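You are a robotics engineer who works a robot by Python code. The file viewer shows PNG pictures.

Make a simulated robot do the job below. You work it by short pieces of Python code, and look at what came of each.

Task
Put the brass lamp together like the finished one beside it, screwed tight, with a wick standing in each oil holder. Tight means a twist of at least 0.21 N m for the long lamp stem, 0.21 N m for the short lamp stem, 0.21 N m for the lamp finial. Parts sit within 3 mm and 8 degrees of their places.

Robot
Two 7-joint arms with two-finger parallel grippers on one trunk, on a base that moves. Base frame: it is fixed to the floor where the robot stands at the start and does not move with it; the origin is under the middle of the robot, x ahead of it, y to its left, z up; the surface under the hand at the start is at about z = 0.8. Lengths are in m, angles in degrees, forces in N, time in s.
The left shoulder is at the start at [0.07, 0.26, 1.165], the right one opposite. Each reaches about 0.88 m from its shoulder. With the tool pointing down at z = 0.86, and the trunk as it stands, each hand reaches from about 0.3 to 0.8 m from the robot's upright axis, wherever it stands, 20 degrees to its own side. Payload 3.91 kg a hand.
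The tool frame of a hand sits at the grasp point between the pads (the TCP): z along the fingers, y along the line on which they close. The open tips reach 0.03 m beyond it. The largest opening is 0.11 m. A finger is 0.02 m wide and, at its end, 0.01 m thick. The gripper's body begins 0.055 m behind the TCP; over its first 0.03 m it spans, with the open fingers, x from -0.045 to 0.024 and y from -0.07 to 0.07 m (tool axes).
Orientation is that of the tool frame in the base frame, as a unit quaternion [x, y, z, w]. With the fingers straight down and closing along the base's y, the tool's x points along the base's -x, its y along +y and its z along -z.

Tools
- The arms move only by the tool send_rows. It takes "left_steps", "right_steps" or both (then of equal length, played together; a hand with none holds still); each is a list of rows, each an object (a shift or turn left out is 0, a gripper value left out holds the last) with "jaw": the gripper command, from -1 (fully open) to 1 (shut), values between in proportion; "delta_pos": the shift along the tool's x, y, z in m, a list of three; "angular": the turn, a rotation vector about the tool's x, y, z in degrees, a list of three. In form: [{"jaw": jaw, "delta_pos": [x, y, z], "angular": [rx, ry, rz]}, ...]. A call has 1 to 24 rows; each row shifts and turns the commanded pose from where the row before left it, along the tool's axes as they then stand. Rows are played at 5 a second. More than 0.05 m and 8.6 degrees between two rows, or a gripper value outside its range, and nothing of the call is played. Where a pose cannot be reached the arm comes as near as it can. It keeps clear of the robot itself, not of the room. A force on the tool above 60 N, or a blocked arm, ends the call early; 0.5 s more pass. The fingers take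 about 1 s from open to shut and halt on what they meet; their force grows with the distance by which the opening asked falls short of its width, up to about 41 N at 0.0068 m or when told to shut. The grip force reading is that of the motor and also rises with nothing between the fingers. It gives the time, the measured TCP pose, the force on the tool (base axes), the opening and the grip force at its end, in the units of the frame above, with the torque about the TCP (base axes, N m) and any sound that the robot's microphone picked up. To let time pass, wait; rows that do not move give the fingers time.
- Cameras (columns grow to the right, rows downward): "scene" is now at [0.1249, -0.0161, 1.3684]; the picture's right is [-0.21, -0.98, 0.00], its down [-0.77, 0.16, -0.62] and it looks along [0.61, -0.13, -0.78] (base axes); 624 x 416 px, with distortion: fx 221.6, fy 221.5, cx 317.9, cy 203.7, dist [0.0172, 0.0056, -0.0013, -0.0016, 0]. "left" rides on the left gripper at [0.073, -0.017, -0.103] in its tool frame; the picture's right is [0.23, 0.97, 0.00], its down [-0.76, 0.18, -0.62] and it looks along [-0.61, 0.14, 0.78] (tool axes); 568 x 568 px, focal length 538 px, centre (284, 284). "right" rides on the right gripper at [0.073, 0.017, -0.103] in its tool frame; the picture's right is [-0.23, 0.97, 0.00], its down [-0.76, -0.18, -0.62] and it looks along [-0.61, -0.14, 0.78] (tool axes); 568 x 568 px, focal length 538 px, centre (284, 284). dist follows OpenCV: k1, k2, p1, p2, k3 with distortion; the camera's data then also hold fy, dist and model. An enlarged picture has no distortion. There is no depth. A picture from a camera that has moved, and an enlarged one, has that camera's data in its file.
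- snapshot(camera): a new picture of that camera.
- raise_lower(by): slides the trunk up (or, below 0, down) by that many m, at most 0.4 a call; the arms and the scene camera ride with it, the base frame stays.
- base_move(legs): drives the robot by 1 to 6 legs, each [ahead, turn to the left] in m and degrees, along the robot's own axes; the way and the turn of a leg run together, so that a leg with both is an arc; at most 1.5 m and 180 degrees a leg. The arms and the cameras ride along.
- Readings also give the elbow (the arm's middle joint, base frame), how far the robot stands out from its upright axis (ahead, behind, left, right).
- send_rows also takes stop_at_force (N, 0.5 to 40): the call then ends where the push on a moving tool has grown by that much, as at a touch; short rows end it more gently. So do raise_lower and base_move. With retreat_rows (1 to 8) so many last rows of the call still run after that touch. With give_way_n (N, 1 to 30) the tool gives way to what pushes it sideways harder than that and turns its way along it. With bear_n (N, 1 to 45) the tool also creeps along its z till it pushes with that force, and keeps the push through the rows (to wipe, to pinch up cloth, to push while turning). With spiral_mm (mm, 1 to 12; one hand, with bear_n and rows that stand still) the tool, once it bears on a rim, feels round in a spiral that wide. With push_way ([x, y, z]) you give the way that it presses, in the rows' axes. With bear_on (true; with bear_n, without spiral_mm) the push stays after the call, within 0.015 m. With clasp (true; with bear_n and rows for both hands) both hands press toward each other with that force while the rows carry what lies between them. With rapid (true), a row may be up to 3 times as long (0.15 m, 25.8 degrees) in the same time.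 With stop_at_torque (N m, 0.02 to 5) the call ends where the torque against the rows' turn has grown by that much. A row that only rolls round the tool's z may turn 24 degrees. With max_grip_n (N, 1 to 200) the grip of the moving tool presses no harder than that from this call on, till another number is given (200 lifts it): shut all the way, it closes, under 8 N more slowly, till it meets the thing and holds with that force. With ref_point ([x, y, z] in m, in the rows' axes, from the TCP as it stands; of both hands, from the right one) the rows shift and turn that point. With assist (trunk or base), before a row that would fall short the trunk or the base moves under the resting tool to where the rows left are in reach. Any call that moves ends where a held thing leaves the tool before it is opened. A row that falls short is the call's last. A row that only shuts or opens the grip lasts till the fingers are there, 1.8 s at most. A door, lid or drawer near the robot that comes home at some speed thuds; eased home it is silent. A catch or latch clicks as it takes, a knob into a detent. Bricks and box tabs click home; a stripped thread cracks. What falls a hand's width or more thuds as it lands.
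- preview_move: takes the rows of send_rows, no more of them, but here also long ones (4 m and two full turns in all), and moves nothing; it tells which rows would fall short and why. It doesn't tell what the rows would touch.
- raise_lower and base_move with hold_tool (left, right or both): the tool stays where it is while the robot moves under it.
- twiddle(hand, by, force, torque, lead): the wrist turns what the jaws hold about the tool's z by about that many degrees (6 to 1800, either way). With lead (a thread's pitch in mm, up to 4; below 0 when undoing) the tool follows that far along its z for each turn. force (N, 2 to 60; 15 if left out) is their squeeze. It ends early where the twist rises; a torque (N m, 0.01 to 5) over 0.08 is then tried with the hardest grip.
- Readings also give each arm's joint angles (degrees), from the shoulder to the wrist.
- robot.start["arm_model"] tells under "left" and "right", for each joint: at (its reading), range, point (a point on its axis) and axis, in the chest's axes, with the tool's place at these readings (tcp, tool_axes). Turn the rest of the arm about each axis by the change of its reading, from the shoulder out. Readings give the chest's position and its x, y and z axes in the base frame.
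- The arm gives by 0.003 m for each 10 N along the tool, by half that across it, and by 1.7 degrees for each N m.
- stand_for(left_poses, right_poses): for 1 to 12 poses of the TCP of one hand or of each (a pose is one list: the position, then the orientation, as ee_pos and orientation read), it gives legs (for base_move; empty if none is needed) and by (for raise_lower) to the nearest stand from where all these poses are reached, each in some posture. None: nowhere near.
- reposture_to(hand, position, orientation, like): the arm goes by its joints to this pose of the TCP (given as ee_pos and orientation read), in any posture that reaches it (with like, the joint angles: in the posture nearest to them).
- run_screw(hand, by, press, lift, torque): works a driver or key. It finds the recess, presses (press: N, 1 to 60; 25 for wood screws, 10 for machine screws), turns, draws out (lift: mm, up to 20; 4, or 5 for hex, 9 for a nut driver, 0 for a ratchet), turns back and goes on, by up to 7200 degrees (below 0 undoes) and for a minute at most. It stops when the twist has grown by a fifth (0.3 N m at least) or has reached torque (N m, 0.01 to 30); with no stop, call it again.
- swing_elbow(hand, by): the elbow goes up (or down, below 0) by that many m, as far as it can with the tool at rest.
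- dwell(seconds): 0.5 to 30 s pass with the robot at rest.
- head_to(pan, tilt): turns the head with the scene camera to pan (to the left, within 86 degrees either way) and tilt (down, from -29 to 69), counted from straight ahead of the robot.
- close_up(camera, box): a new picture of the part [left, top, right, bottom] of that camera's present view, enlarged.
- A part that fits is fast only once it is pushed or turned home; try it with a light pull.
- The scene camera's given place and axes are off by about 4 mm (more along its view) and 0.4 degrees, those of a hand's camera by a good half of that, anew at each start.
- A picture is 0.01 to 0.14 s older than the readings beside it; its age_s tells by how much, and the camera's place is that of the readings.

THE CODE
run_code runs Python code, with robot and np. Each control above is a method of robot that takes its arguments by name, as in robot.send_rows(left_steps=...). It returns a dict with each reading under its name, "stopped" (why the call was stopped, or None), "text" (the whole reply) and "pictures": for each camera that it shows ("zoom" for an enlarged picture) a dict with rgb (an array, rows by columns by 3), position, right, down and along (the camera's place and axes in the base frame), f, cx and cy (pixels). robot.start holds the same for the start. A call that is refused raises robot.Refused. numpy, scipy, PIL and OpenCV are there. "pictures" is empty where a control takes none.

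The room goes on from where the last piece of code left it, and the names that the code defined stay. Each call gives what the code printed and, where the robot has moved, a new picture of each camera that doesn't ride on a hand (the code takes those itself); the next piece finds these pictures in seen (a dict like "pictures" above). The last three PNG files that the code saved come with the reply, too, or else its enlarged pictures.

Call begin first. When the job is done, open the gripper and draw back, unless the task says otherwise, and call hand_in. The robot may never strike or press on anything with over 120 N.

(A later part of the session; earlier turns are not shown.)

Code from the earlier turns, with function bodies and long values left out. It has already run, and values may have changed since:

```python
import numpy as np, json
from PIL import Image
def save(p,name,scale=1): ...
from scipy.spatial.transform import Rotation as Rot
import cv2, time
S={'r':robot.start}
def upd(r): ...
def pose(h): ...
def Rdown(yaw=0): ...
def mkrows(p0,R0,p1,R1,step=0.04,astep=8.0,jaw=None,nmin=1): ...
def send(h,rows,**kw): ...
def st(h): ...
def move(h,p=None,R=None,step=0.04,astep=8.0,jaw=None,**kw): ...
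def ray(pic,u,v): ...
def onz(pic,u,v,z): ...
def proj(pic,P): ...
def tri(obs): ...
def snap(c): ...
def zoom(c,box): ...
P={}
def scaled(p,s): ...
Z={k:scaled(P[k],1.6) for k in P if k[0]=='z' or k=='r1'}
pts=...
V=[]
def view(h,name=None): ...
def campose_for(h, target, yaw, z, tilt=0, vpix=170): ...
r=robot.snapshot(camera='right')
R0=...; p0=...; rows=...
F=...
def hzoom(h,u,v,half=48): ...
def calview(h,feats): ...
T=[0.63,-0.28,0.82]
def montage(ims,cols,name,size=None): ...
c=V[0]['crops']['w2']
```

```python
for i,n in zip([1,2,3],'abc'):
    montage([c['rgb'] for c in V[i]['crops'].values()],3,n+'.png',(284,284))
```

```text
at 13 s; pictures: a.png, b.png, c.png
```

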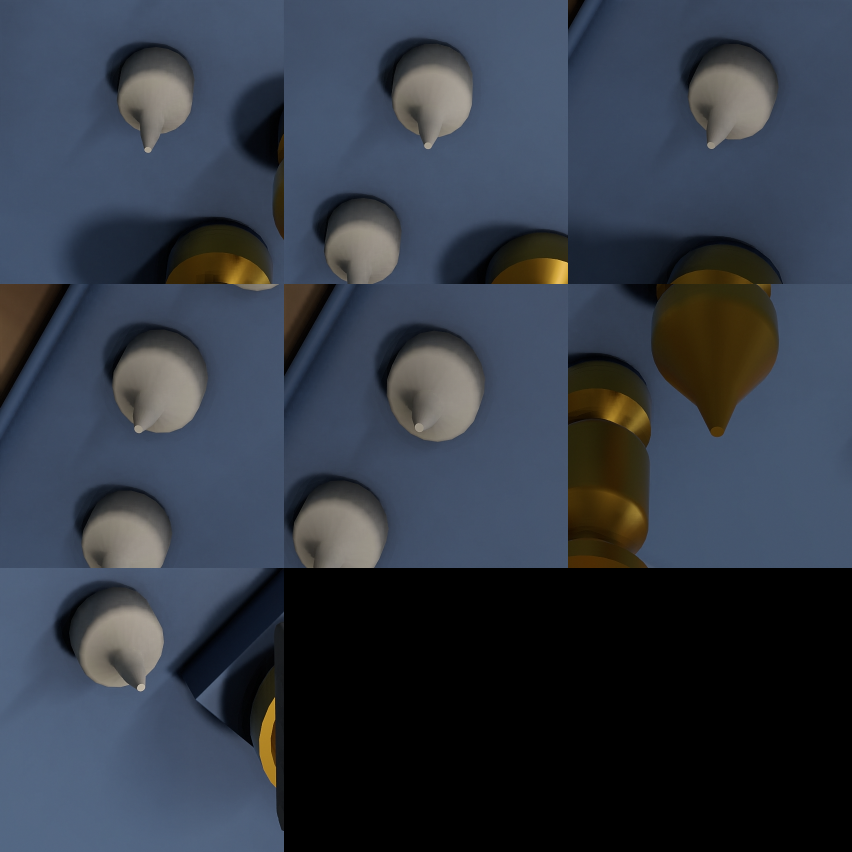

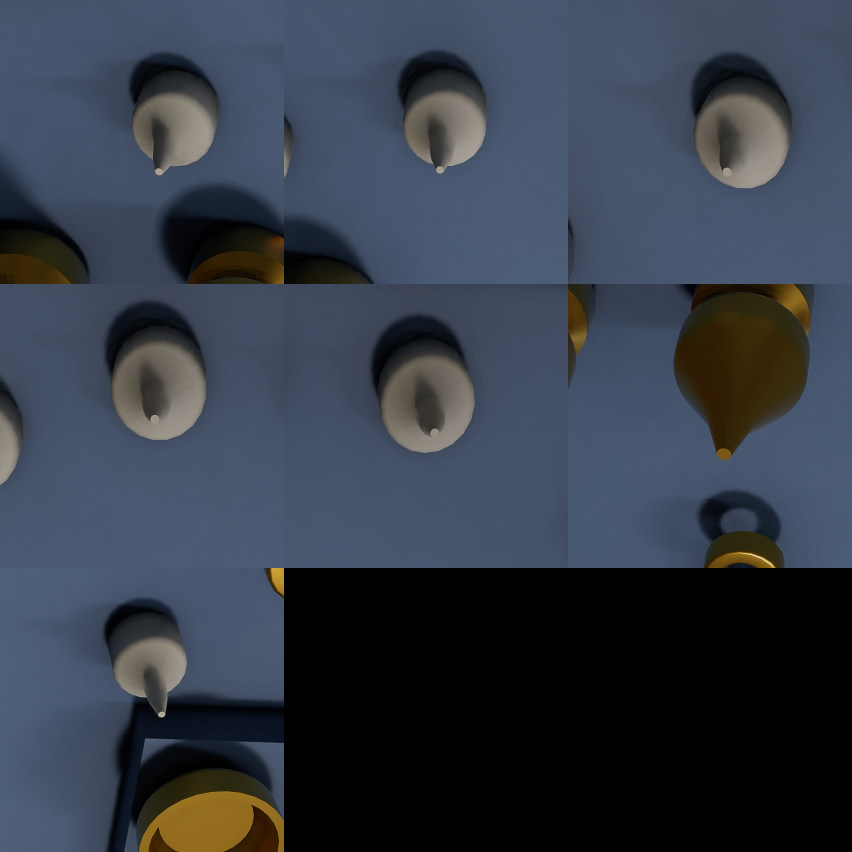

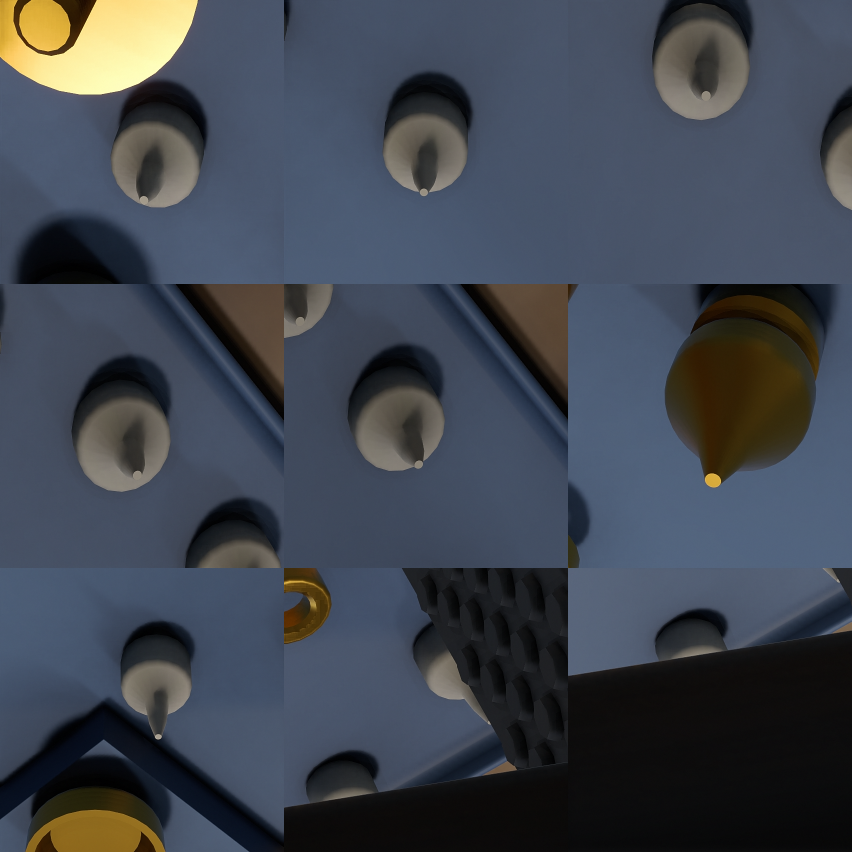

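```python
from scipy.optimize import least_squares
names=['w1','w2','w3','w4','w5','fin','w6']
rd=[[(132.5,135.5),(413.5,133.5),(696.5,135.5),(123,418.5),(406,417.5),None,(106,680.5)],
[(148,149.5),(428,145.5),(711,145.5),(138.5,429),(419,427.5),(717,431.5),(141,687.5)],
[(159,171.5),(440,170),(727,172.5),(155,419),(434.5,432.5),(724,454),(161.5,714.5)],
[(144,200.5),(424,192),(706.5,96),(137.5,475),(418.5,464.5),(713,480.5),(158,736.5)]]
OBS=[]
for v,row in zip(V,rd):
    for k,uv in zip(names,row):
        if uv is None: continue
        OBS.append(('right',k,v['crops'][k],(uv[0]%284)*2,(uv[1]%284)*2))
for k,(a,b) in pts.items():
    if k in names: OBS.append(('right',k,Z['r1'],*b))
def corr(pic,c):
    q=dict(pic); Rm=np.stack([pic['right'],pic['down'],pic['along']],1)
    U,_,Vt=np.linalg.svd(Rm); Rm=U@Vt
    Rn=Rm@Rot.from_rotvec(c[3:6]).as_matrix()
    q['position']=np.array(pic['position'])+Rm@c[:3]; q['right'],q['down'],q['along']=Rn.T
    return q
CAL={'right':np.zeros(6),'left':np.zeros(6),'scene':np.zeros(6)}
def bundle(OBS,F0,cams,verbose=True):
    ks=sorted({o[1] for o in OBS})
    def unpack(x):
        C=dict(CAL); 
        for i,c in enumerate(cams): C[c]=x[6*i:6*i+6]
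        X={k:x[6*len(cams)+3*i:6*len(cams)+3*i+3] for i,k in enumerate(ks)}
        return C,X
    def res(x,prior=True):
        C,X=unpack(x); out=[]
        for c,k,pic,u,v in OBS:
            q=corr(pic,C[c]); d=(X[k]-q['position'])@q['along']
            out+=list((proj(q,X[k])[0]-[u,v])/q['f']*d*1000)
        if prior:
            for c in cams:
                s=0.004 if c=='scene' else 0.0025
                out+=list(C[c][:3]/s*0.25)+list(C[c][3:]/np.radians(0.4)*0.25)
        return np.array(out)
    x0=np.concatenate([CAL[c] for c in cams]+[np.array(F0[k],float) for k in ks])
    s=least_squares(res,x0,x_scale=1e-3)
    C,X=unpack(s.x); e=res(s.x,False).reshape(-1,2)
    if verbose:
        print('rms mm',np.sqrt((e**2).mean()),'max',np.abs(e).max())
        for c in cams: print(c,np.round(C[c][:3]*1000,2),np.round(np.degrees(C[c][3:]),3))
        for k in ks: print(k,np.round(X[k],4))
    return C,X,e
C,X,e=bundle(OBS,F,['right']); print(np.round(e,2).tolist())
```

```text
rms mm 0.4531694483120999 max 1.283071398365214
right [ 1.15 -5.22 -3.74] [-0.228  0.417 -0.111]
fin [ 0.6743 -0.2327  0.8641]
w1 [ 0.6922 -0.2752  0.8289]
w2 [ 0.6494 -0.2887  0.8289]
w3 [ 0.6858 -0.3468  0.8287]
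w4 [ 0.6507 -0.3615  0.8285]
w5 [ 0.6133 -0.3639  0.8285]
w6 [ 0.5526 -0.2303  0.8288]
[[-0.88, 0.24], [-0.89, 0.5], [-0.63, 0.27], [-0.56, 0.35], [-0.56, 0.53], [-0.59, 0.58], [0.69, -0.29], [0.75, -0.25], [0.72, -0.3], [0.74, -0.34], [0.9, -0.33], [0.46, -0.16], [1.28, -0.16], [-0.12, 0.47], [-0.19, 0.29], [-0.24, 0.48], [-0.31, 0.51], [-0.32, 0.5], [0.03, 0.22], [-0.18, 0.11], [-0.03, -0.48], [-0.08, -0.43], [-0.17, -0.45], [-0.13, -0.49], [-0.16, -0.59], [0.34, -0.39], [-0.21, -0.56], [0.12, 0.48], [0.4, 0.06], [0.42, -0.2], [-0.13, -0.04], [-0.2, -0.07], [-0.27, -0.15]]
at 13 s; pictures: none, as the robot has not moved
```

```python
CAL['right']=C['right']
for uv in [(58,367),(448,254),(129,173),(365,137)]: print('table corner',np.round(onz(P['s1'],*uv,0.8),3))
print('model lamp',np.round(onz(P['s1'],196,185,0.805),3),'base',np.round(onz(P['s1'],235,238,0.805),3))
def pq(p,R): return [float(x) for x in p]+[float(x) for x in R.as_quat()]
poses=[pq([0.735,-0.32,0.92],Rdown(0)),pq([0.735,-0.32,1.05],Rdown(0)),pq([0.735,-0.32,0.92],Rdown(90)),pq([0.41,-0.31,0.84],Rdown(0)),pq([0.47,0.14,0.93],Rdown(60)),pq([0.47,0.14,1.2],Rdown(60)),pq([0.47,0.22,0.95],Rdown(90)),pq([0.45,-0.02,0.85],Rdown(0))]
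print(robot.stand_for(right_poses=poses))
p0,R0=pose('right')
for q in poses:
    rows=mkrows(p0,R0,np.array([0.55,-0.25,1.05]),Rdown(45),step=1,astep=60)+mkrows(np.array([0.55,-0.25,1.05]),Rdown(45),np.array(q[:3]),Rot.from_quat(q[3:]),step=1,astep=60)
    print(np.round(q,2),robot.preview_move(right_steps=rows)['text'])
```

```text
table corner [0.265 0.484 0.8  ]
table corner [ 0.316 -0.425  0.8  ]
table corner [0.846 0.524 0.8  ]
table corner [ 0.88  -0.386  0.8  ]
model lamp [0.73  0.283 0.805] base [0.488 0.149 0.805]
{'stopped': None, 'text': 'legs: [[0.0, 30.0]]\nby: 0.0', 'legs': [[0.0, 30.0]], 'by': 0.0, 'pictures': {}}
[ 0.74 -0.32  0.92  0.    1.    0.    0.  ] right hand would fall short: row 3 (row 3: joint 3 at its end (1 is at the shoulder); short by 0.032 m and 6.0 degrees; another posture of the arm reaches the last pose; with assist the robot looks for a place from which the rows are in reach)
[ 0.74 -0.32  1.05  0.    1.    0.    0.  ] right hand would fall short: row 3 (row 3: joint 3 at its end (1 is at the shoulder); short by 0.049 m and 12.0 degrees; the last pose is in reach with the trunk moved by 0.05 m; with assist the robot looks for a place from which the rows are in reach)
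[ 0.74 -0.32  0.92 -0.71  0.71  0.    0.  ] right hand would fall short: row 3 (row 3: joint 3 at its end (1 is at the shoulder); short by 0.032 m and 6.0 degrees; another posture of the arm reaches the last pose; with assist the robot looks for a place from which the rows are in reach)
[ 0.41 -0.31  0.84  0.    1.    0.    0.  ] every row is in reach
[ 0.47  0.14  0.93 -0.5   0.87  0.    0.  ] every row is in reach
[ 0.47  0.14  1.2  -0.5   0.87  0.    0.  ] right hand would fall short: row 3 (row 3: the arm would meet the robot's body; short by 0.071 m and 3.0 degrees; the last pose is in reach with the trunk moved by 0.2 m; with assist the robot looks for a place from which the rows are in reach)
[ 0.47  0.22  0.95 -0.71  0.71  0.    0.  ] right hand would fall short: row 3 (row 3: joint 2, 5 at its end (1 is at the shoulder); short by 0.079 m and 7.0 degrees; no clear posture reaches the last pose from here; it does with the tool turned by [21.0, 21.0, 0.0] degrees about the base axes; with assist the robot looks for a place from which the rows are in reach)
[ 0.45 -0.02  0.85  0.    1.    0.    0.  ] right hand would fall short: row 3 (row 3: joint 5, 7 at its end (1 is at the shoulder); short by 0.069 m and 9.0 degrees; another posture of the arm reaches the last pose; with assist the robot looks for a place from which the rows are in reach)
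at 13 s; pictures: scene
```

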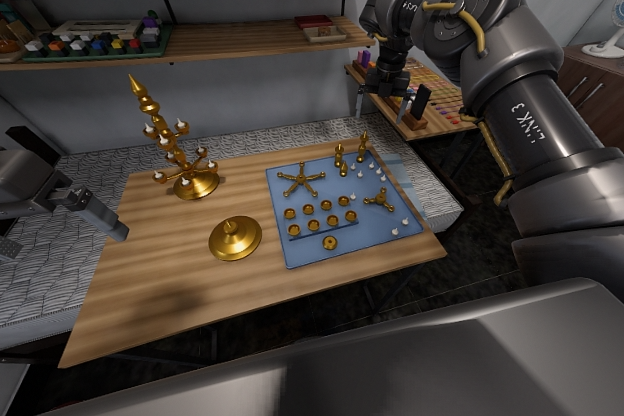

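```python
AM=robot.start['arm_model']
def rodr(a,t):
    K=np.array([[0,-a[2],a[1]],[a[2],0,-a[0]],[-a[1],a[0],0]]); return np.eye(3)+np.sin(t)*K+(1-np.cos(t))*K@K
AMn={h:{k:np.array(v,float) for k,v in AM[h].items()} for h in AM}
for h in AMn: AMn[h]['axis']/=np.linalg.norm(AMn[h]['axis'],axis=1)[:,None]
def fk(h,q,full=False):
    m=AMn[h]; R=np.eye(3); t=np.zeros(3); ax=[];pt=[]
    for i in range(7):
        a=m['axis'][i]; p=m['point'][i]
        ax.append(R@a); pt.append(R@p+t)
        Ri=rodr(a,np.radians(q[i]-m['at'][i])); t=t+R@(p-Ri@p); R=R@Ri
    P_=R@m['tcp']+t; Rt=R@m['tool_axes'].T
    return (P_,Rt,np.array(ax),np.array(pt)) if full else (P_,Rt)
def chest():
    r=S['r']; return np.array(r['chest position']),np.array(r['chest axes']).T
def ik(h,p,Rm,q0,cp=None,cR=None,iters=80,free7=False):
    if cp is None: cp,cR=chest()
    p=cR.T@(np.array(p)-cp); Rm=cR.T@Rm
    lo,hi=AMn[h]['range'].T.copy(); 
    if free7: lo[6],hi[6]=-1e4,1e4
    q=np.array(q0,float)
    for it in range(iters):
        P_,Rt,ax,pt=fk(h,q,True)
        e=np.r_[p-P_,0.2*Rot.from_matrix(Rm@Rt.T).as_rotvec()]
        J=np.vstack([np.cross(ax,P_-pt).T,0.2*ax.T])
        Ji=J.T@np.linalg.inv(J@J.T+1e-4*np.eye(6))
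        g=(np.exp(-(q-lo)/12)-np.exp(-(hi-q)/12)); 
        dq=Ji@e+(np.eye(7)-np.linalg.pinv(J)@J)@g*(0.4 if it<iters-12 else 0)
        n=np.abs(dq).max()
        if n>0.3: dq*=0.3/n
        q=np.clip(q+np.degrees(dq),lo,hi)
    P_,Rt,ax,pt=fk(h,q,True)
    err=np.linalg.norm(np.r_[p-P_,0.2*Rot.from_matrix(Rm@Rt.T).as_rotvec()])
    return q,err,np.minimum(q-lo,hi-q).min(),cR@pt[3]+cp
cp,cR=chest(); pp,Rt=fk('right',S['r']['right_joint angles']); print(cR@pp+cp,S['r']['right_ee_pos'])
keys={'long':[0.735,-0.32,0.92],'longup':[0.735,-0.32,0.98],'w7':[0.43,-0.35,0.84],'w8':[0.40,-0.30,0.84],'cupL':[0.46,-0.02,0.85],'hub5':[0.66,-0.075,0.85],'base':[0.48,0.145,0.92],'mid':[0.48,0.145,1.03],'top':[0.48,0.145,1.2],'farcup':[0.48,0.225,0.93],'nearcup':[0.40,0.145,0.93]}
seeds=[[124,28,-124,97,-69,27,100],[60,20,-60,90,-30,60,0],[90,60,-100,90,-40,40,0]]
t0=time.time()
for hd in [0,15,30]:
  for dz in [0,0.13,0.26]:
    cR=Rot.from_euler('z',hd,degrees=True).as_matrix(); cp=np.array([0,0,1.165+dz]); out=[]
    for k,p in keys.items():
        best=max([ik('right',p,Rdown(60).as_matrix(),s,cp,cR,free7=True,iters=50) for s in seeds[:2]],key=lambda r:r[2]-1e3*r[1])
        out.append(f"{k}:{best[2]:.0f}" if best[1]<0.002 else f"{k}:X{best[1]*1000:.0f}")
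    print(hd,dz,' '.join(out))
print(time.time()-t0)
```

```text
[ 0.69013648 -0.32865091  1.02930266] [0.6918, -0.3287, 1.0297]
0 0 long:X119 longup:X140 w7:18 w8:16 cupL:22 hub5:14 base:X22 mid:X19 top:X38 farcup:X158 nearcup:X4
0 0.13 long:X152 longup:X122 w7:25 w8:24 cupL:22 hub5:X41 base:X42 mid:X23 top:X21 farcup:X197 nearcup:X15
0 0.26 long:X175 longup:X166 w7:36 w8:34 cupL:20 hub5:X37 base:X34 mid:X48 top:X20 farcup:X192 nearcup:X23
15 0 long:13 longup:9 w7:11 w8:4 cupL:24 hub5:21 base:17 mid:17 top:13 farcup:4 nearcup:15
15 0.13 long:21 longup:17 w7:27 w8:21 cupL:24 hub5:24 base:16 mid:17 top:17 farcup:3 nearcup:14
15 0.26 long:X38 longup:14 w7:44 w8:42 cupL:28 hub5:26 base:14 mid:16 top:17 farcup:2 nearcup:14
30 0 long:7 longup:2 w7:7 w8:X17 cupL:12 hub5:19 base:25 mid:25 top:21 farcup:24 nearcup:24
30 0.13 long:20 longup:14 w7:22 w8:15 cupL:23 hub5:25 base:24 mid:25 top:24 farcup:23 nearcup:24
30 0.26 long:33 longup:27 w7:44 w8:38 cupL:31 hub5:34 base:25 mid:24 top:25 farcup:22 nearcup:23
4.991773366928101
at 13 s; pictures: none, as the robot has not moved
```

```python
move('right',[0.55,-0.28,1.05],Rdown(60))
r=upd(robot.raise_lower(by=0.2)); print(r['text'])
ims=[]
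for pan,tilt in [(80,55),(25,69),(-25,69),(-80,55)]:
    r=upd(robot.head_to(pan=pan,tilt=tilt)); ims.append(snap('scene')['rgb'])
montage(ims,2,'a.png')
r=upd(robot.head_to(pan=0,tilt=52))
```

```text
clock: 18.6
left_ee_pos: [0.3329, 0.273, 1.3249]
left_orientation: [-0.001, 1.0, 0.001, -0.001]
left_contact_force: [-0.8, 0.1, 0.3]
left_torque: [-0.02, -0.03, 0.03]
left_opening: 0.11
left_grasp_force: 0.0
left_joint angles: [136.0, 46.6, -91.6, 141.8, -83.8, 44.5, -172.6]
left_elbow: [0.2668, 0.5109, 1.5692]
right_ee_pos: [0.5497, -0.2812, 1.2475]
right_orientation: [-0.5, 0.866, 0.003, -0.001]
right_contact_force: [-0.1, 0.6, -0.1]
right_torque: [0.02, 0.02, 0.02]
right_opening: 0.1103
right_grasp_force: 0.1
right_joint angles: [125.9, 30.2, -123.7, 95.7, -72.9, 29.2, 90.8]
right_elbow: [0.357, -0.43, 1.5492]
trunk travel left (down, up): [-0.875, 0.065]
robot x, y, heading: [0.0007, -0.0002, 0.0]
stands out: [0.616, 0.284, 0.58, 0.509]
chest position: [0.0012, 0.0002, 1.3639]
chest axes: [[1.0, 0.0, -0.0005], [0.0, 1.0, 0.0], [0.0005, 0.0, 1.0]]
head pan, tilt: [-12.1, 51.5]
at 27 s; pictures: scene, a.png
```

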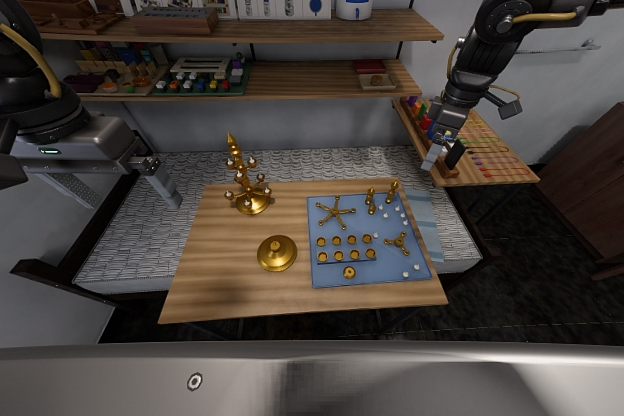

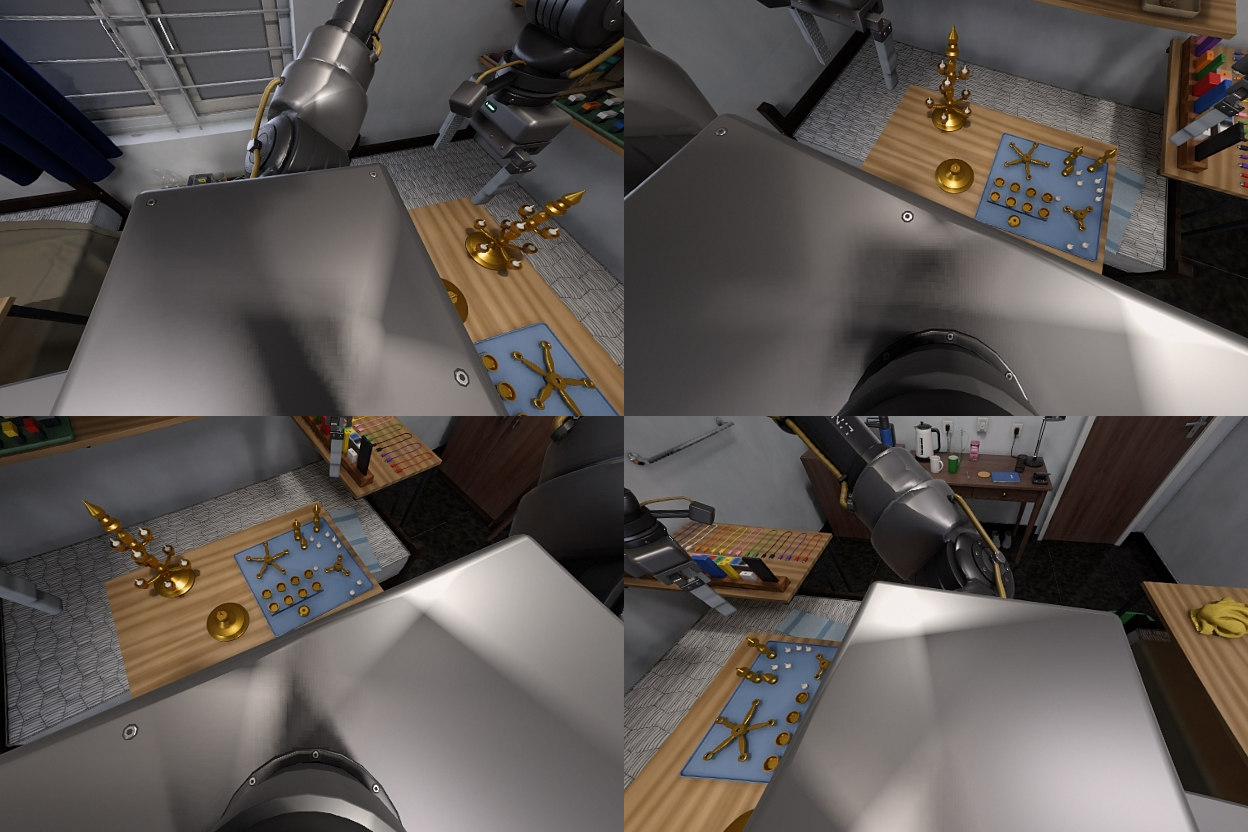

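```python
move('left',[0.36,0.29,1.32],Rdown(100)); move('left',None,Rdown(190)); st('left')
move('right',[0.42,-0.38,1.25],Rdown(160)); st('right')
a=view('left'); b=view('right'); montage([a['rgb'][::-1,::-1],b['rgb'][::-1,::-1]],2,'a.png')
```

```text
move err [-0.003  -0.0013 -0.0015] 0.27
left pos [0.3572 0.2897 1.3194] q [0.996, 0.089, -0.001, 0.001] F [-0.2, -0.7, -0.5] T [-0.02, -0.03, 0.05] open 0.11 gf 0.0 J [149.9, 44.2, -118.9, 136.0, -71.2, 39.5, 7.8] t 33.5
move err [-0.0006  0.0011 -0.0017] 0.44
right pos [ 0.4194 -0.3789  1.2483] q [0.985, -0.175, 0.003, -0.002] F [-0.2, -0.7, -0.6] T [-0.01, 0.0, 0.0] open 0.1103 gf 0.0 J [142.7, 51.5, -133.7, 124.2, -73.6, 25.0, -5.7] t 36.6
at 37 s; pictures: scene, a.png
```

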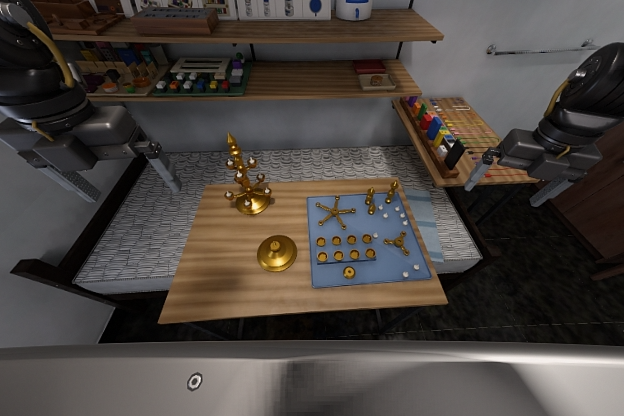

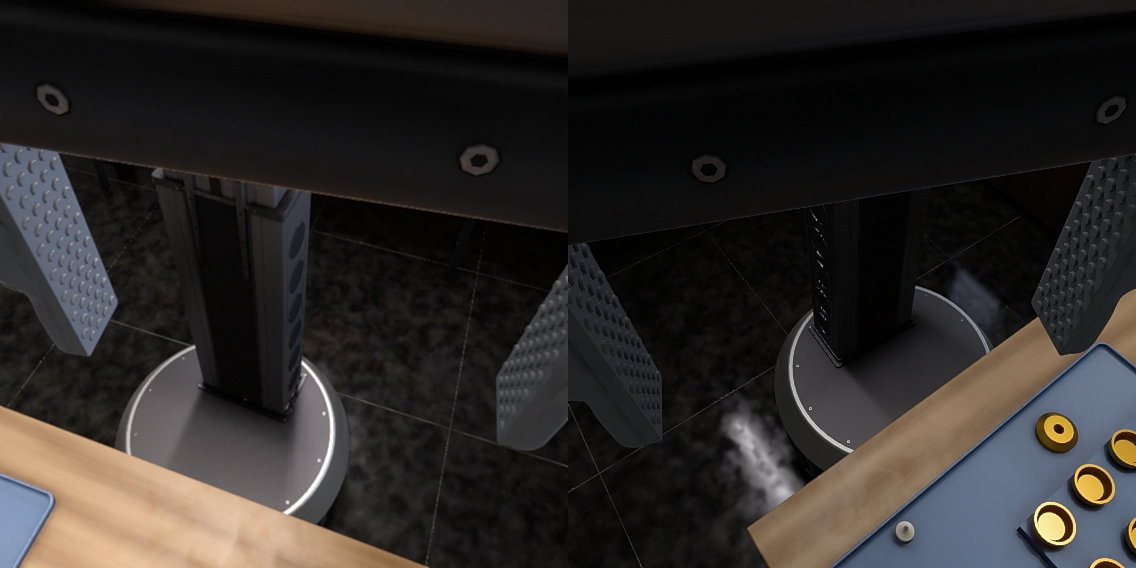

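```python
r=upd(robot.base_move(legs=[[0.0,27.0]])); print(r['text'])
r=upd(robot.head_to(pan=-24,tilt=52))
```

```text
clock: 38.9
left_ee_pos: [0.1917, 0.4215, 1.3198]
left_orientation: [0.949, 0.315, 0.0, 0.0]
left_contact_force: [-0.6, -0.8, 0.6]
left_torque: [-0.02, 0.01, 0.01]
left_opening: 0.11
left_grasp_force: 0.1
left_joint angles: [149.7, 44.3, -118.9, 136.1, -71.2, 39.3, 7.8]
left_elbow: [-0.019, 0.5535, 1.6081]
right_ee_pos: [0.5438, -0.1517, 1.2497]
right_orientation: [0.998, 0.06, 0.003, 0.003]
right_contact_force: [-0.1, -0.6, 0.4]
right_torque: [0.01, 0.01, -0.01]
right_opening: 0.1103
right_grasp_force: 0.1
right_joint angles: [142.7, 51.2, -133.5, 124.4, -73.7, 25.0, -5.7]
right_elbow: [0.4602, -0.3789, 1.5559]
trunk travel left (down, up): [-0.875, 0.065]
robot x, y, heading: [0.004, -0.0006, 26.5]
stands out: [0.508, 0.284, 0.584, 0.619]
chest position: [0.0005, 0.001, 1.3665]
chest axes: [[0.8944, 0.4472, -0.0002], [-0.4472, 0.8944, -0.0009], [-0.0002, 0.0009, 1.0]]
head pan, tilt: [-0.1, 51.9]
at 40 s; pictures: scene
```

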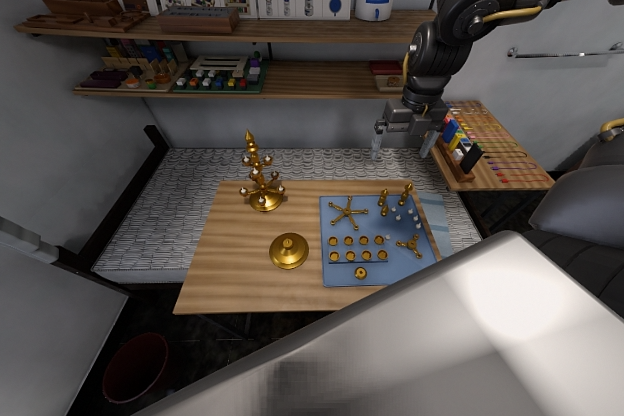

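```python
F2={k+'b':X[k] for k in ['w1','w2','w5','w6','fin']}
F2['w7b']=np.array([0.424,-0.352,0.8287]);F2['w8b']=np.array([0.398,-0.307,0.8287])
def cview(h):
    return corr(view(h),CAL[h])
def calview(h,feats,half=48):
    p=view(h); p['crops']={}; q=corr(p,CAL[h])
    for k,X_ in feats.items():
        if (np.array(X_)-q['position'])@q['along']<0.03: continue
        u,v=proj(q,X_)[0]
        if 8<u<560 and 8<v<(370-0.15*(u-284)*(1 if h=='right' else -1)): p['crops'][k]=hzoom(h,u,v,half)
    return p
def settle(t=0.5): return upd(robot.dwell(seconds=t))
def yawof(R):
    x=-R.apply([1,0,0]); y=R.apply([0,1,0])
    return np.degrees(np.arctan2(-y[0],y[1]))
def go(h,p,R,chk=True,**kw):
    p0,R0=pose(h); rows=mkrows(p0,R0,np.array(p,float),R,kw.pop('step',0.04),kw.pop('astep',8.0))
    if chk and len(rows)<=24:
        t=robot.preview_move(**{h+'_steps':rows})['text']
        if 'every row is in reach' not in t: raise RuntimeError(t)
    r=send(h,rows,**kw); pe,Re=pose(h)
    e=np.linalg.norm(pe-p); ea=np.degrees((Re.inv()*R).magnitude())
    if e>0.0025 or ea>1: print('go err',np.round(pe-p,4),round(ea,2))
    return r
V2=[]
T=X['w6']
for yaw,z,tilt in [(190,0.95,0),(250,0.95,0),(310,0.93,0),(220,0.95,-25),(130,0.93,0),(130,0.92,25),(50,0.93,0),(50,0.93,-25)]:
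    p,R=campose_for('right',T,yaw,z,tilt,vpix=200)
    try: go('right',p,R)
    except RuntimeError as ex: print(yaw,ex); continue
    settle(); print(yaw,tilt,np.round(pose('right')[0]-p,4),S['r']['right_joint angles'])
    V2.append(calview('right',F2))
print([list(v['crops']) for v in V2])
montage([v['rgb'] for v in V2],4,'a.png',(400,400))
```

```text
190 0 [-0.0014  0.0003 -0.0016] [89.4, 61.7, -123.2, 98.8, -56.4, -5.1, -37.8]
go err [0.0012 0.0024 0.0021] 0.05
250 0 [0.0007 0.0022 0.002 ] [90.3, 56.9, -123.2, 104.6, -57.8, -7.7, -88.2]
310 0 [-0.     -0.0012 -0.0012] [87.4, 59.4, -125.1, 113.0, -55.2, -15.0, -144.0]
220 -25 [ 0.0017  0.0007 -0.0002] [83.0, 21.1, -135.8, 39.4, -79.0, 34.6, -87.2]
130 0 [-0.0006  0.0006  0.0014] [72.7, 70.0, -103.8, 102.5, -61.4, -12.0, 16.8]
130 25 [-0.0002 -0.0018 -0.    ] [75.4, 51.0, -117.2, 113.5, -79.3, -39.3, 56.4]
50 0 [ 0.0003  0.0006 -0.0013] [74.8, 71.3, -109.7, 113.7, -59.8, -17.4, 104.5]
50 -25 [-0.0008 -0.0011 -0.0004] [59.0, 94.3, -117.5, 122.5, -9.3, -19.1, 71.0]
[['w6b'], ['w2b', 'w5b', 'w6b'], ['w6b'], ['w1b', 'w2b', 'w5b', 'w6b', 'finb', 'w7b', 'w8b'], ['w6b'], ['w6b'], ['w1b', 'w2b', 'w6b'], ['w1b', 'w2b', 'w6b', 'finb']]
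at 62 s; pictures: scene, a.png
```

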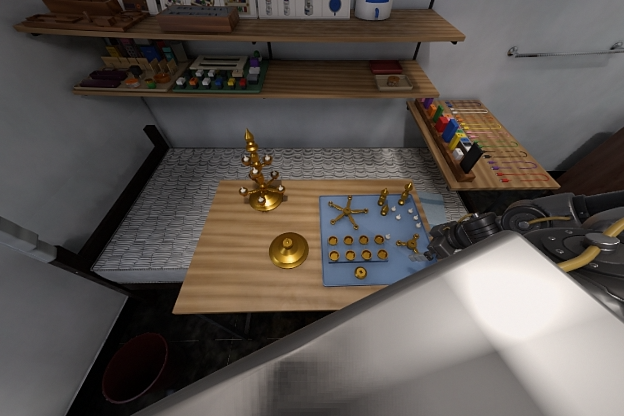

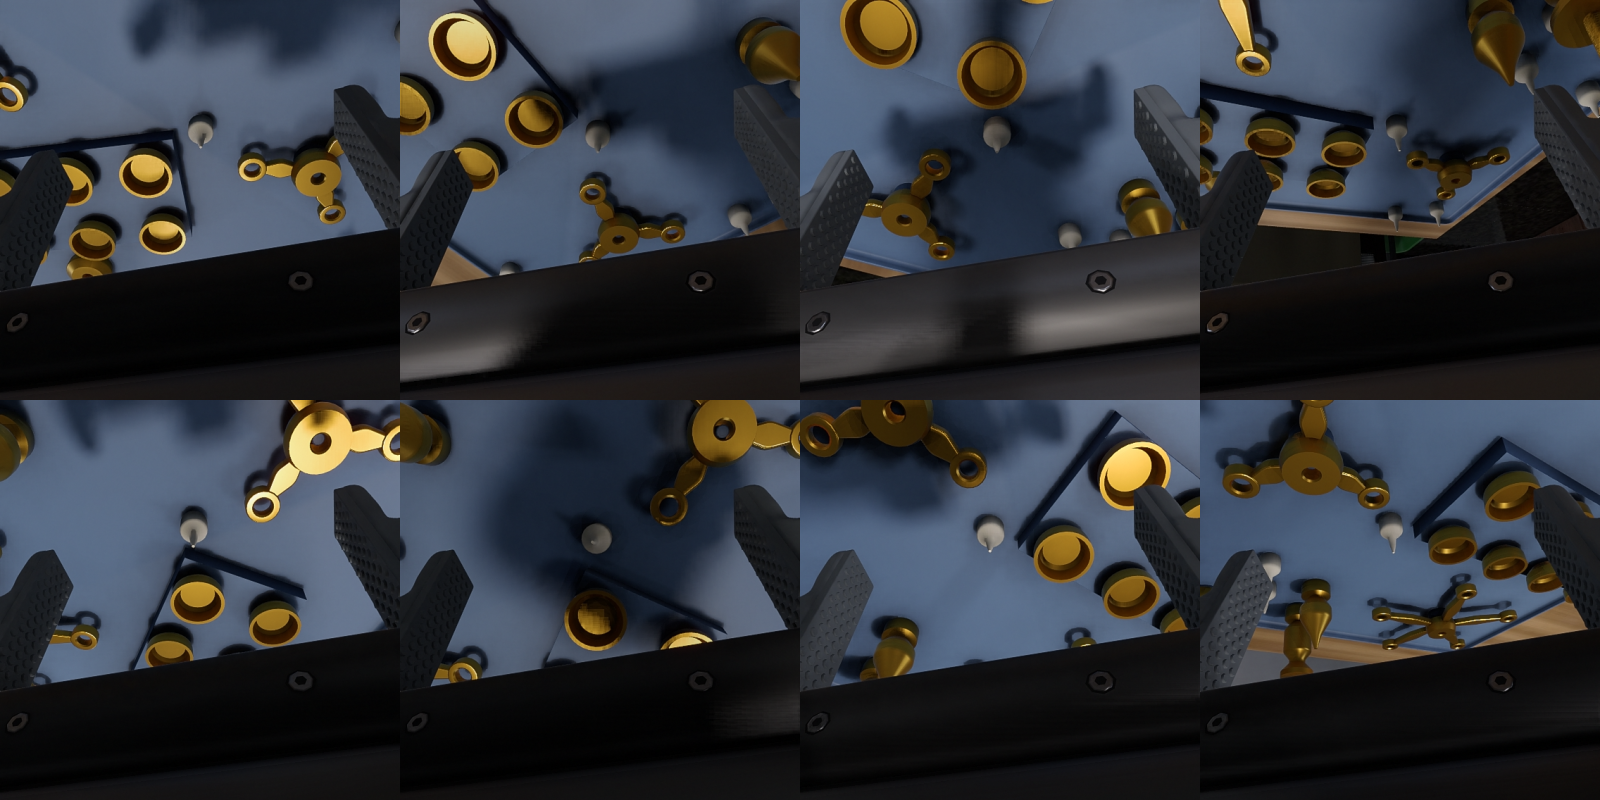

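```python
L=[(i,k) for i,v in enumerate(V2) for k in v['crops'] if (k=='w6b') or (i,k) in [(1,'w5b'),(3,'w7b'),(3,'w8b'),(3,'finb'),(7,'finb')]]
print(L)
montage([V2[i]['crops'][k]['rgb'] for i,k in L],4,'a.png',(284,284))
```

```text
[(0, 'w6b'), (1, 'w5b'), (1, 'w6b'), (2, 'w6b'), (3, 'w6b'), (3, 'finb'), (3, 'w7b'), (3, 'w8b'), (4, 'w6b'), (5, 'w6b'), (6, 'w6b'), (7, 'w6b'), (7, 'finb')]
at 62 s; pictures: a.png
```

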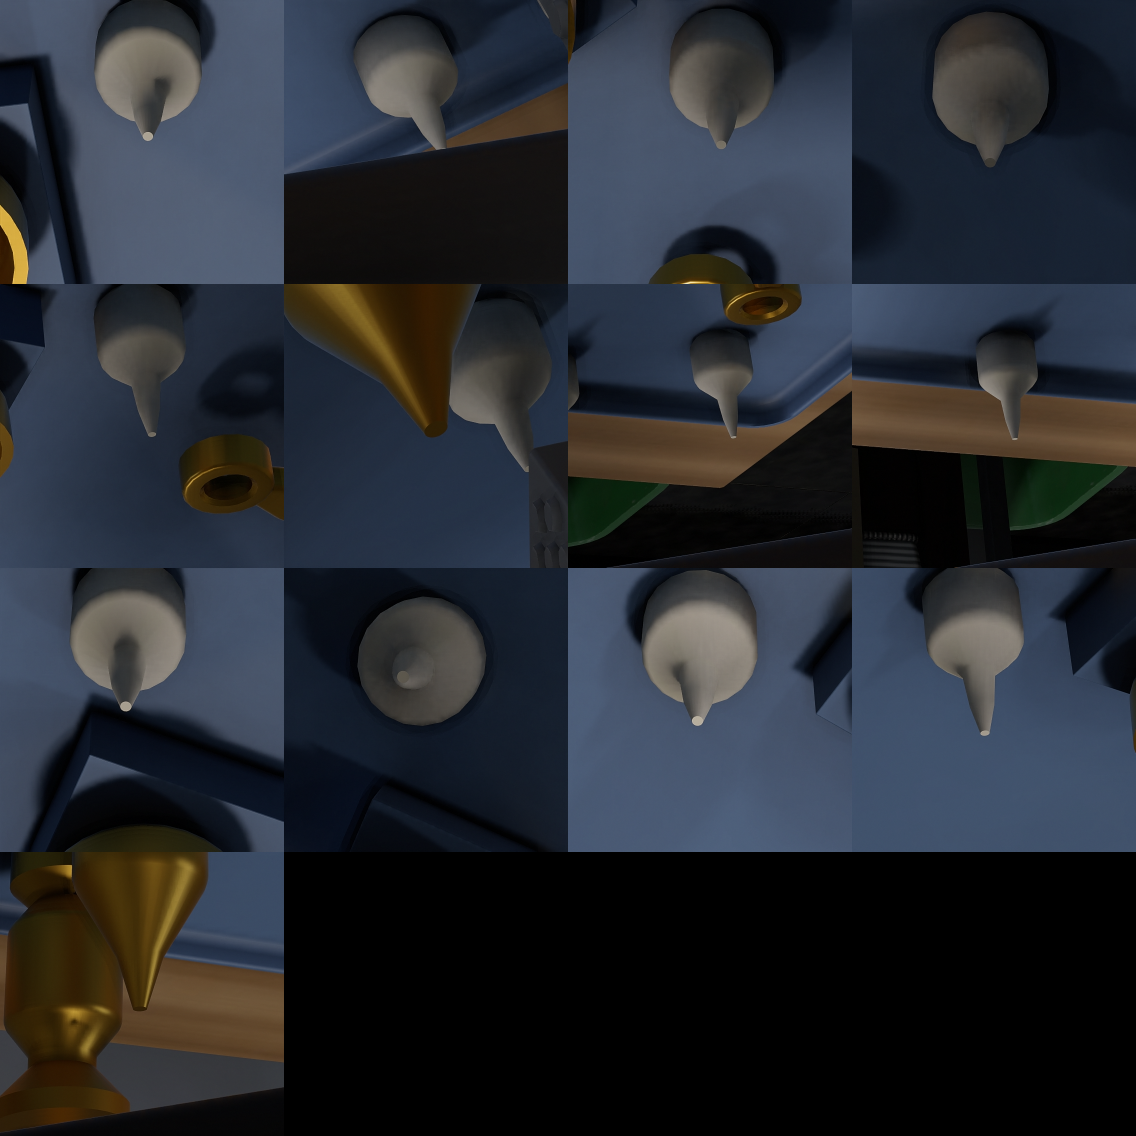

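```python
rd=[(148,136),None,(721.5,145),(990,162.5),(152,434.5),(436,431.5),(733.5,437),(1015,438.5),(126,706.5),(402.5,676.5),(697.5,720.5),(985,733),(140,1008.5)]
OBS2=[('right',k,V2[i]['crops'][k],(uv[0]%284)*2,(uv[1]%284)*2) for (i,k),uv in zip(L,rd) if uv is not None and k not in('w7b','w8b')]
F.update(F2)
C,X2,e=bundle(OBS2,F,['right']); print(np.round(e,2).tolist())
C,X2,e=bundle(OBS2+OBS2+[o for o in OBS if o[1] in('w2','w6','w5')],F,['right']); print(np.round(e,2).tolist())
Rc=np.array([[-0.23,0.97,0],[-0.76,-0.18,-0.62],[-0.61,-0.14,0.78]]).T
print('tool frame offset',Rc@C['right'][:3]*1000)
```

```text
rms mm 0.4192522130004018 max 1.0518648192514761
right [ 2.65 -3.72  0.02] [-0.558  0.179  0.062]
finb [ 0.6739 -0.2323  0.8705]
w6b [ 0.5545 -0.2314  0.8368]
[[-0.33, -0.08], [-0.48, 0.04], [0.9, -0.59], [0.08, 0.61], [0.22, 0.05], [0.42, -0.14], [0.28, 0.24], [-1.05, 0.09], [-0.21, -0.17], [0.21, -0.09]]
rms mm 0.4768963524134375 max 1.2240742819497579
right [ 3.47 -1.44 -6.81] [-0.11  -0.028  0.252]
finb [ 0.676  -0.2335  0.8702]
w2 [ 0.6491 -0.2889  0.8341]
w5 [ 0.6125 -0.3635  0.8338]
w6 [ 0.5533 -0.2297  0.8338]
w6b [ 0.5546 -0.2314  0.8358]
[[-0.36, -0.08], [-0.34, 0.05], [0.96, -0.69], [0.24, 0.77], [0.18, 0.03], [0.36, -0.24], [0.28, 0.47], [-1.03, 0.02], [-0.2, -0.21], [0.16, -0.07], [-0.36, -0.08], [-0.34, 0.05], [0.96, -0.69], [0.24, 0.77], [0.18, 0.03], [0.36, -0.24], [0.28, 0.47], [-1.03, 0.02], [-0.2, -0.21], [0.16, -0.07], [-0.98, 0.49], [-0.65, 0.5], [-0.7, 0.53], [0.74, -0.3], [0.85, -0.42], [1.22, -0.19], [-0.16, 0.3], [-0.32, 0.5], [-0.19, 0.19], [-0.14, -0.42], [-0.2, -0.54], [-0.3, -0.54], [0.49, -0.15], [-0.14, -0.08]]
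tool frame offset [ 4.4492392   4.57379987 -4.41721154]
at 62 s; pictures: none, as the robot has not moved
```

```python
go('right',[0.58,-0.20,0.98],Rdown(90))
def jaw(h,j,n=1,**kw): return upd(robot.send_rows(**{h+'_steps':[{'jaw':float(j)}]*n},**kw))
def jw(w): return float(np.clip(1-2*w/0.11,-1,1))
FV=[]
for j in [-1,jw(0.05),jw(0.01)]:
    jaw('right',j); settle(); st('right')
    p=view('right'); w=S['r']['right_opening']; p['w']=w; p['crops']={}
    pp,R=pose('right')
    for s in [-1,1]:
        u,v=proj(p,pp+R.apply([0,s*w/2,0.024]))[0]
        p['crops'][s]=hzoom('right',u,v,70)
    FV.append(p)
montage([p['crops'][s]['rgb'] for p in FV[:2] for s in [-1,1]],2,'a.png')
save(FV[2]['crops'][1],'b.png'); save(FV[2],'c.png')
```

```text
go err [ 0.0024 -0.0004  0.0026] 0.34
right pos [ 0.583  -0.2     0.9806] q [-0.705, 0.709, 0.0, -0.001] F [0.0, 0.6, -0.2] T [0.03, 0.03, -0.03] open 0.1103 gf 0.2 J [80.9, 63.0, -102.3, 106.4, -71.6, -9.7, 69.1] t 64.6
right pos [ 0.5827 -0.2001  0.9811] q [-0.705, 0.709, 0.0, -0.001] F [-1.6, -0.3, 0.0] T [0.0, 0.01, 0.03] open 0.0502 gf 0.1 J [80.8, 63.0, -102.3, 106.3, -71.5, -9.6, 69.0] t 66.0
right pos [ 0.5828 -0.1994  0.9819] q [-0.705, 0.709, 0.0, -0.001] F [0.1, 0.1, 0.4] T [-0.03, -0.01, -0.01] open 0.0104 gf 0.1 J [80.9, 63.0, -102.2, 106.3, -71.6, -9.5, 69.0] t 67.3
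at 67 s; pictures: scene, a.png, b.png, c.png
```

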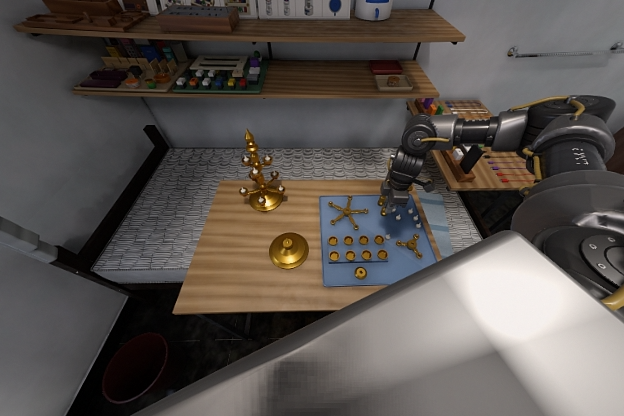

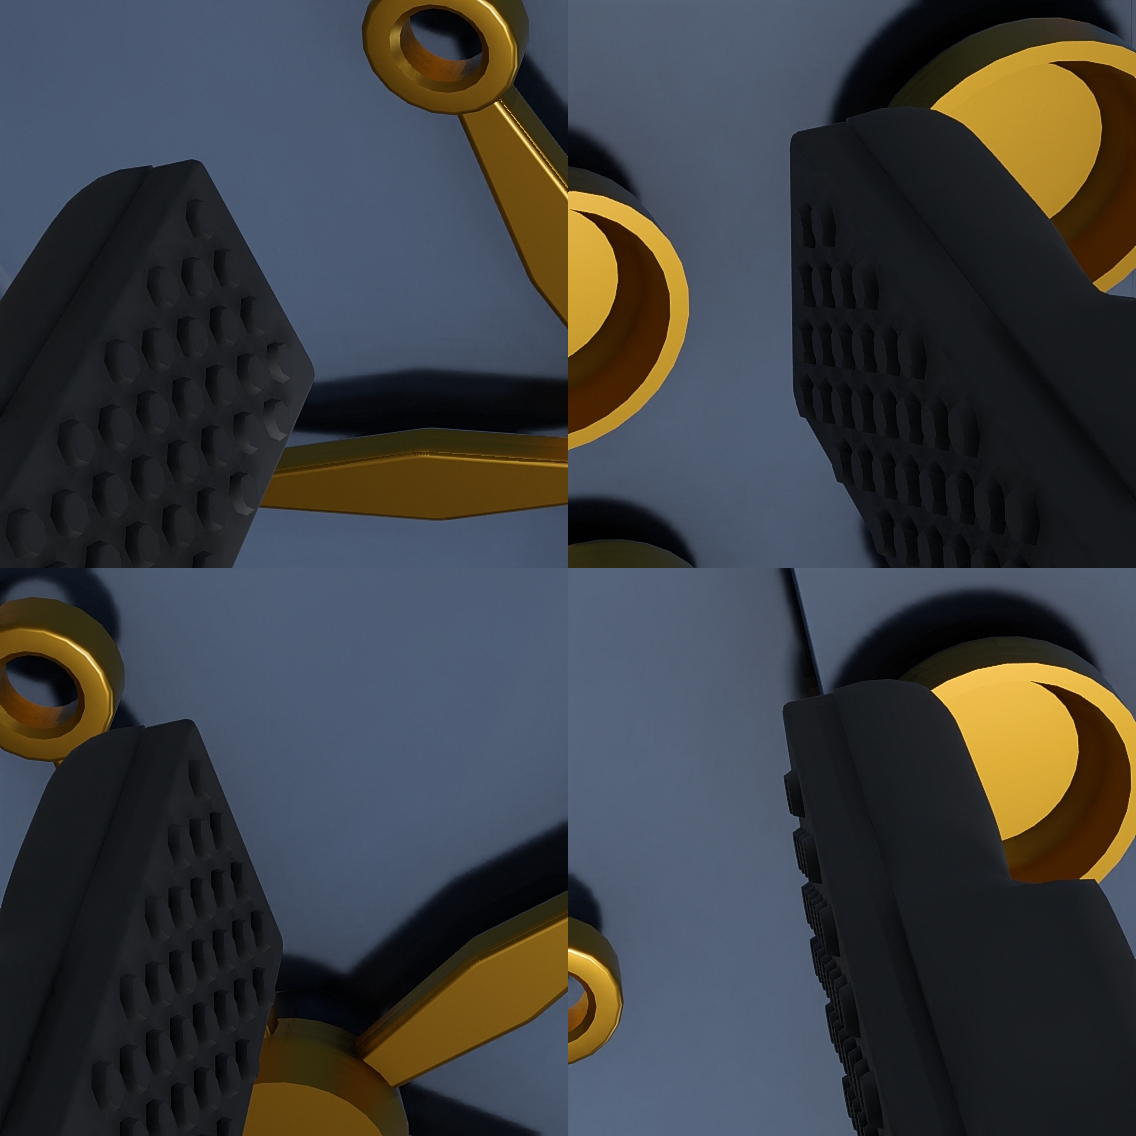

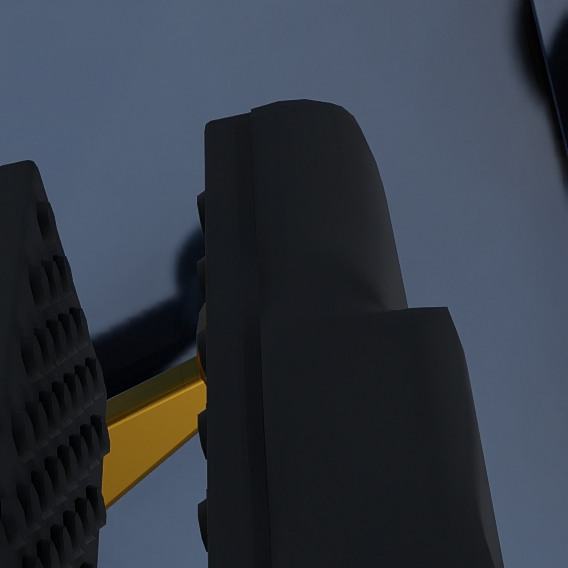

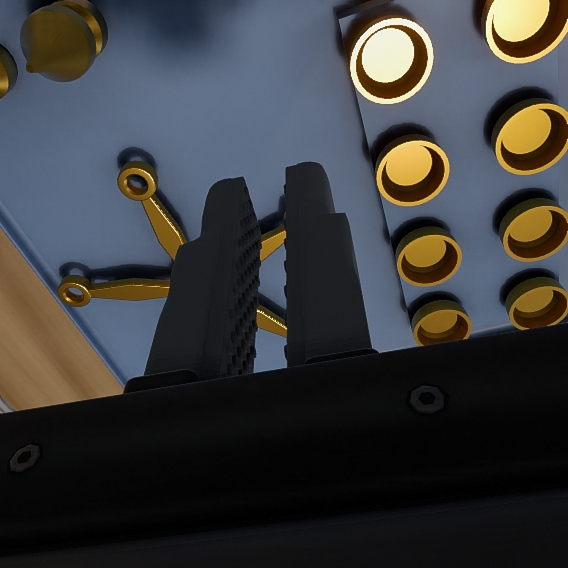

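```python
allv=V+V2+FV
cs=np.array([v['tR'].inv().apply(v['position']-v['tp']) for v in allv]); print(cs.mean(0),cs.std(0))
Rs=np.array([v['tR'].inv().as_matrix()@np.stack([v['right'],v['down'],v['along']],1) for v in allv]); print(Rs.mean(0),Rs.std(0).max())
NOM={'right':(cs.mean(0),Rs.mean(0))}
m=np.diag([1,-1,1]); Rl=m@Rs.mean(0); Rl[:,0]*=-1
NOM['left']=(m@cs.mean(0),Rl)
def toolpic(pic):
    q=dict(pic); c,Rm=NOM[pic['hand']]; q['position']=c; q['right'],q['down'],q['along']=Rm.T; return q
FO=[(FV[0],-1,-1,1,197,157),(FV[0],-1,-1,-1,317,374),(FV[0],1,1,1,222,135),(FV[0],1,1,-1,226,400),(FV[1],-1,-1,1,193,149),(FV[1],-1,-1,-1,284,374),(FV[1],1,1,1,214,136),(FV[2],1,1,1,205,122),(FV[2],1,-1,1,36,158)]
def fit2(OBS,FO,F0,cam='right',fixz=None):
    ks=sorted({o[1] for o in OBS})
    def res(x,split=False):
        c=x[:6]; a,g,zt=x[6:9]; Xs={k:x[9+3*i:12+3*i] for i,k in enumerate(ks)}; o1=[];o2=[]
        for _,k,pic,u,v in OBS:
            q=corr(pic,c); d=(Xs[k]-q['position'])@q['along']; o1+=list((proj(q,Xs[k])[0]-[u,v])/q['f']*d*1000/0.6)
        for p,ck,sy,sx,u,v in FO:
            q=corr(toolpic(p['crops'][ck]),c); Xp=np.array([sx*a,sy*(p['w']/2+g),zt]); d=(Xp-q['position'])@q['along']
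            o2+=list((proj(q,Xp)[0]-[u,v])/q['f']*d*1000/0.15)
        pr=list(c[:3]/[0.0025,0.0025,0.004])+list(c[3:]/np.radians(0.3))+[(a-0.01)/0.0005,(g-0.0005)/0.0005,(zt-0.03)/0.0004]
        if split: return np.array(o1)*0.6,np.array(o2)*0.15
        return np.array(o1+o2+pr)
    s=least_squares(res,np.concatenate([np.zeros(6),[0.01,0,0.03]]+[np.array(F0[k],float) for k in ks]),x_scale=1e-3)
    e1,e2=res(s.x,True); cov=np.linalg.inv(s.jac.T@s.jac); sd=np.sqrt(np.diag(cov))
    print('t',np.round(s.x[:3]*1000,2),np.round(sd[:3]*1000,2),'r',np.round(np.degrees(s.x[3:6]),3),np.round(np.degrees(sd[3:6]),2),'pad',np.round(s.x[6:9]*1000,2))
    print('e1',np.round(e1,1).tolist()); print('e2',np.round(e2,2).tolist())
    Xs={k:s.x[9+3*i:12+3*i] for i,k in enumerate(ks)}
    for k in ks: print(k,np.round(Xs[k],4))
    return s.x[:6],Xs
c,Xs=fit2([],FO,F)
c,Xs=fit2(OBS2+[o for o in OBS if o[1] in('w6','w5')],FO,F)
```

```text
[ 0.07268613  0.01684294 -0.10358159] [0.00089151 0.00090953 0.00066913]
[[-2.26931233e-01 -7.61679994e-01 -6.06906762e-01]
 [ 9.73918402e-01 -1.77354007e-01 -1.41605384e-01]
 [ 2.30500488e-04 -6.23198108e-01  7.82068811e-01]] 0.0022805299152433827
t [ 2.74 -1.57 -1.66] [0.56 0.75 0.5 ] r [ 0.032  0.205 -0.027] [0.27 0.19 0.09] pad [ 9.75  0.72 29.99]
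e1 []
e2 [0.06, -0.02, -0.11, -0.1, 0.07, -0.04, -0.01, -0.04, 0.07, -0.03, 0.1, 0.17, -0.08, 0.03, 0.01, 0.01, -0.1, 0.02]
t [ 3.07 -1.43 -1.64] [0.19 0.48 0.48] r [ 0.086  0.09  -0.053] [0.15 0.06 0.07] pad [ 9.75  0.73 29.99]
e1 [-0.3, -0.1, -0.4, 0.1, 1.0, -0.8, 0.1, 0.9, -0.1, -0.0, 0.3, -0.3, 0.3, 0.4, -1.0, -0.0, -0.3, -0.2, -0.1, 0.0, -0.8, 0.7, -0.7, 0.5, 0.8, -0.4, 1.2, -0.2, -0.3, 0.4, -0.2, 0.2, 0.0, -0.5, -0.3, -0.5, 0.3, -0.3]
e2 [0.1, -0.02, -0.08, -0.1, 0.07, -0.05, 0.02, -0.04, 0.06, -0.03, 0.1, 0.17, -0.09, 0.03, -0.0, 0.01, -0.13, 0.03]
finb [ 0.6741 -0.2328  0.8693]
w5 [ 0.6132 -0.3626  0.8337]
w6 [ 0.5541 -0.2308  0.8332]
w6b [ 0.5546 -0.2314  0.8355]
at 67 s; pictures: none, as the robot has not moved
```

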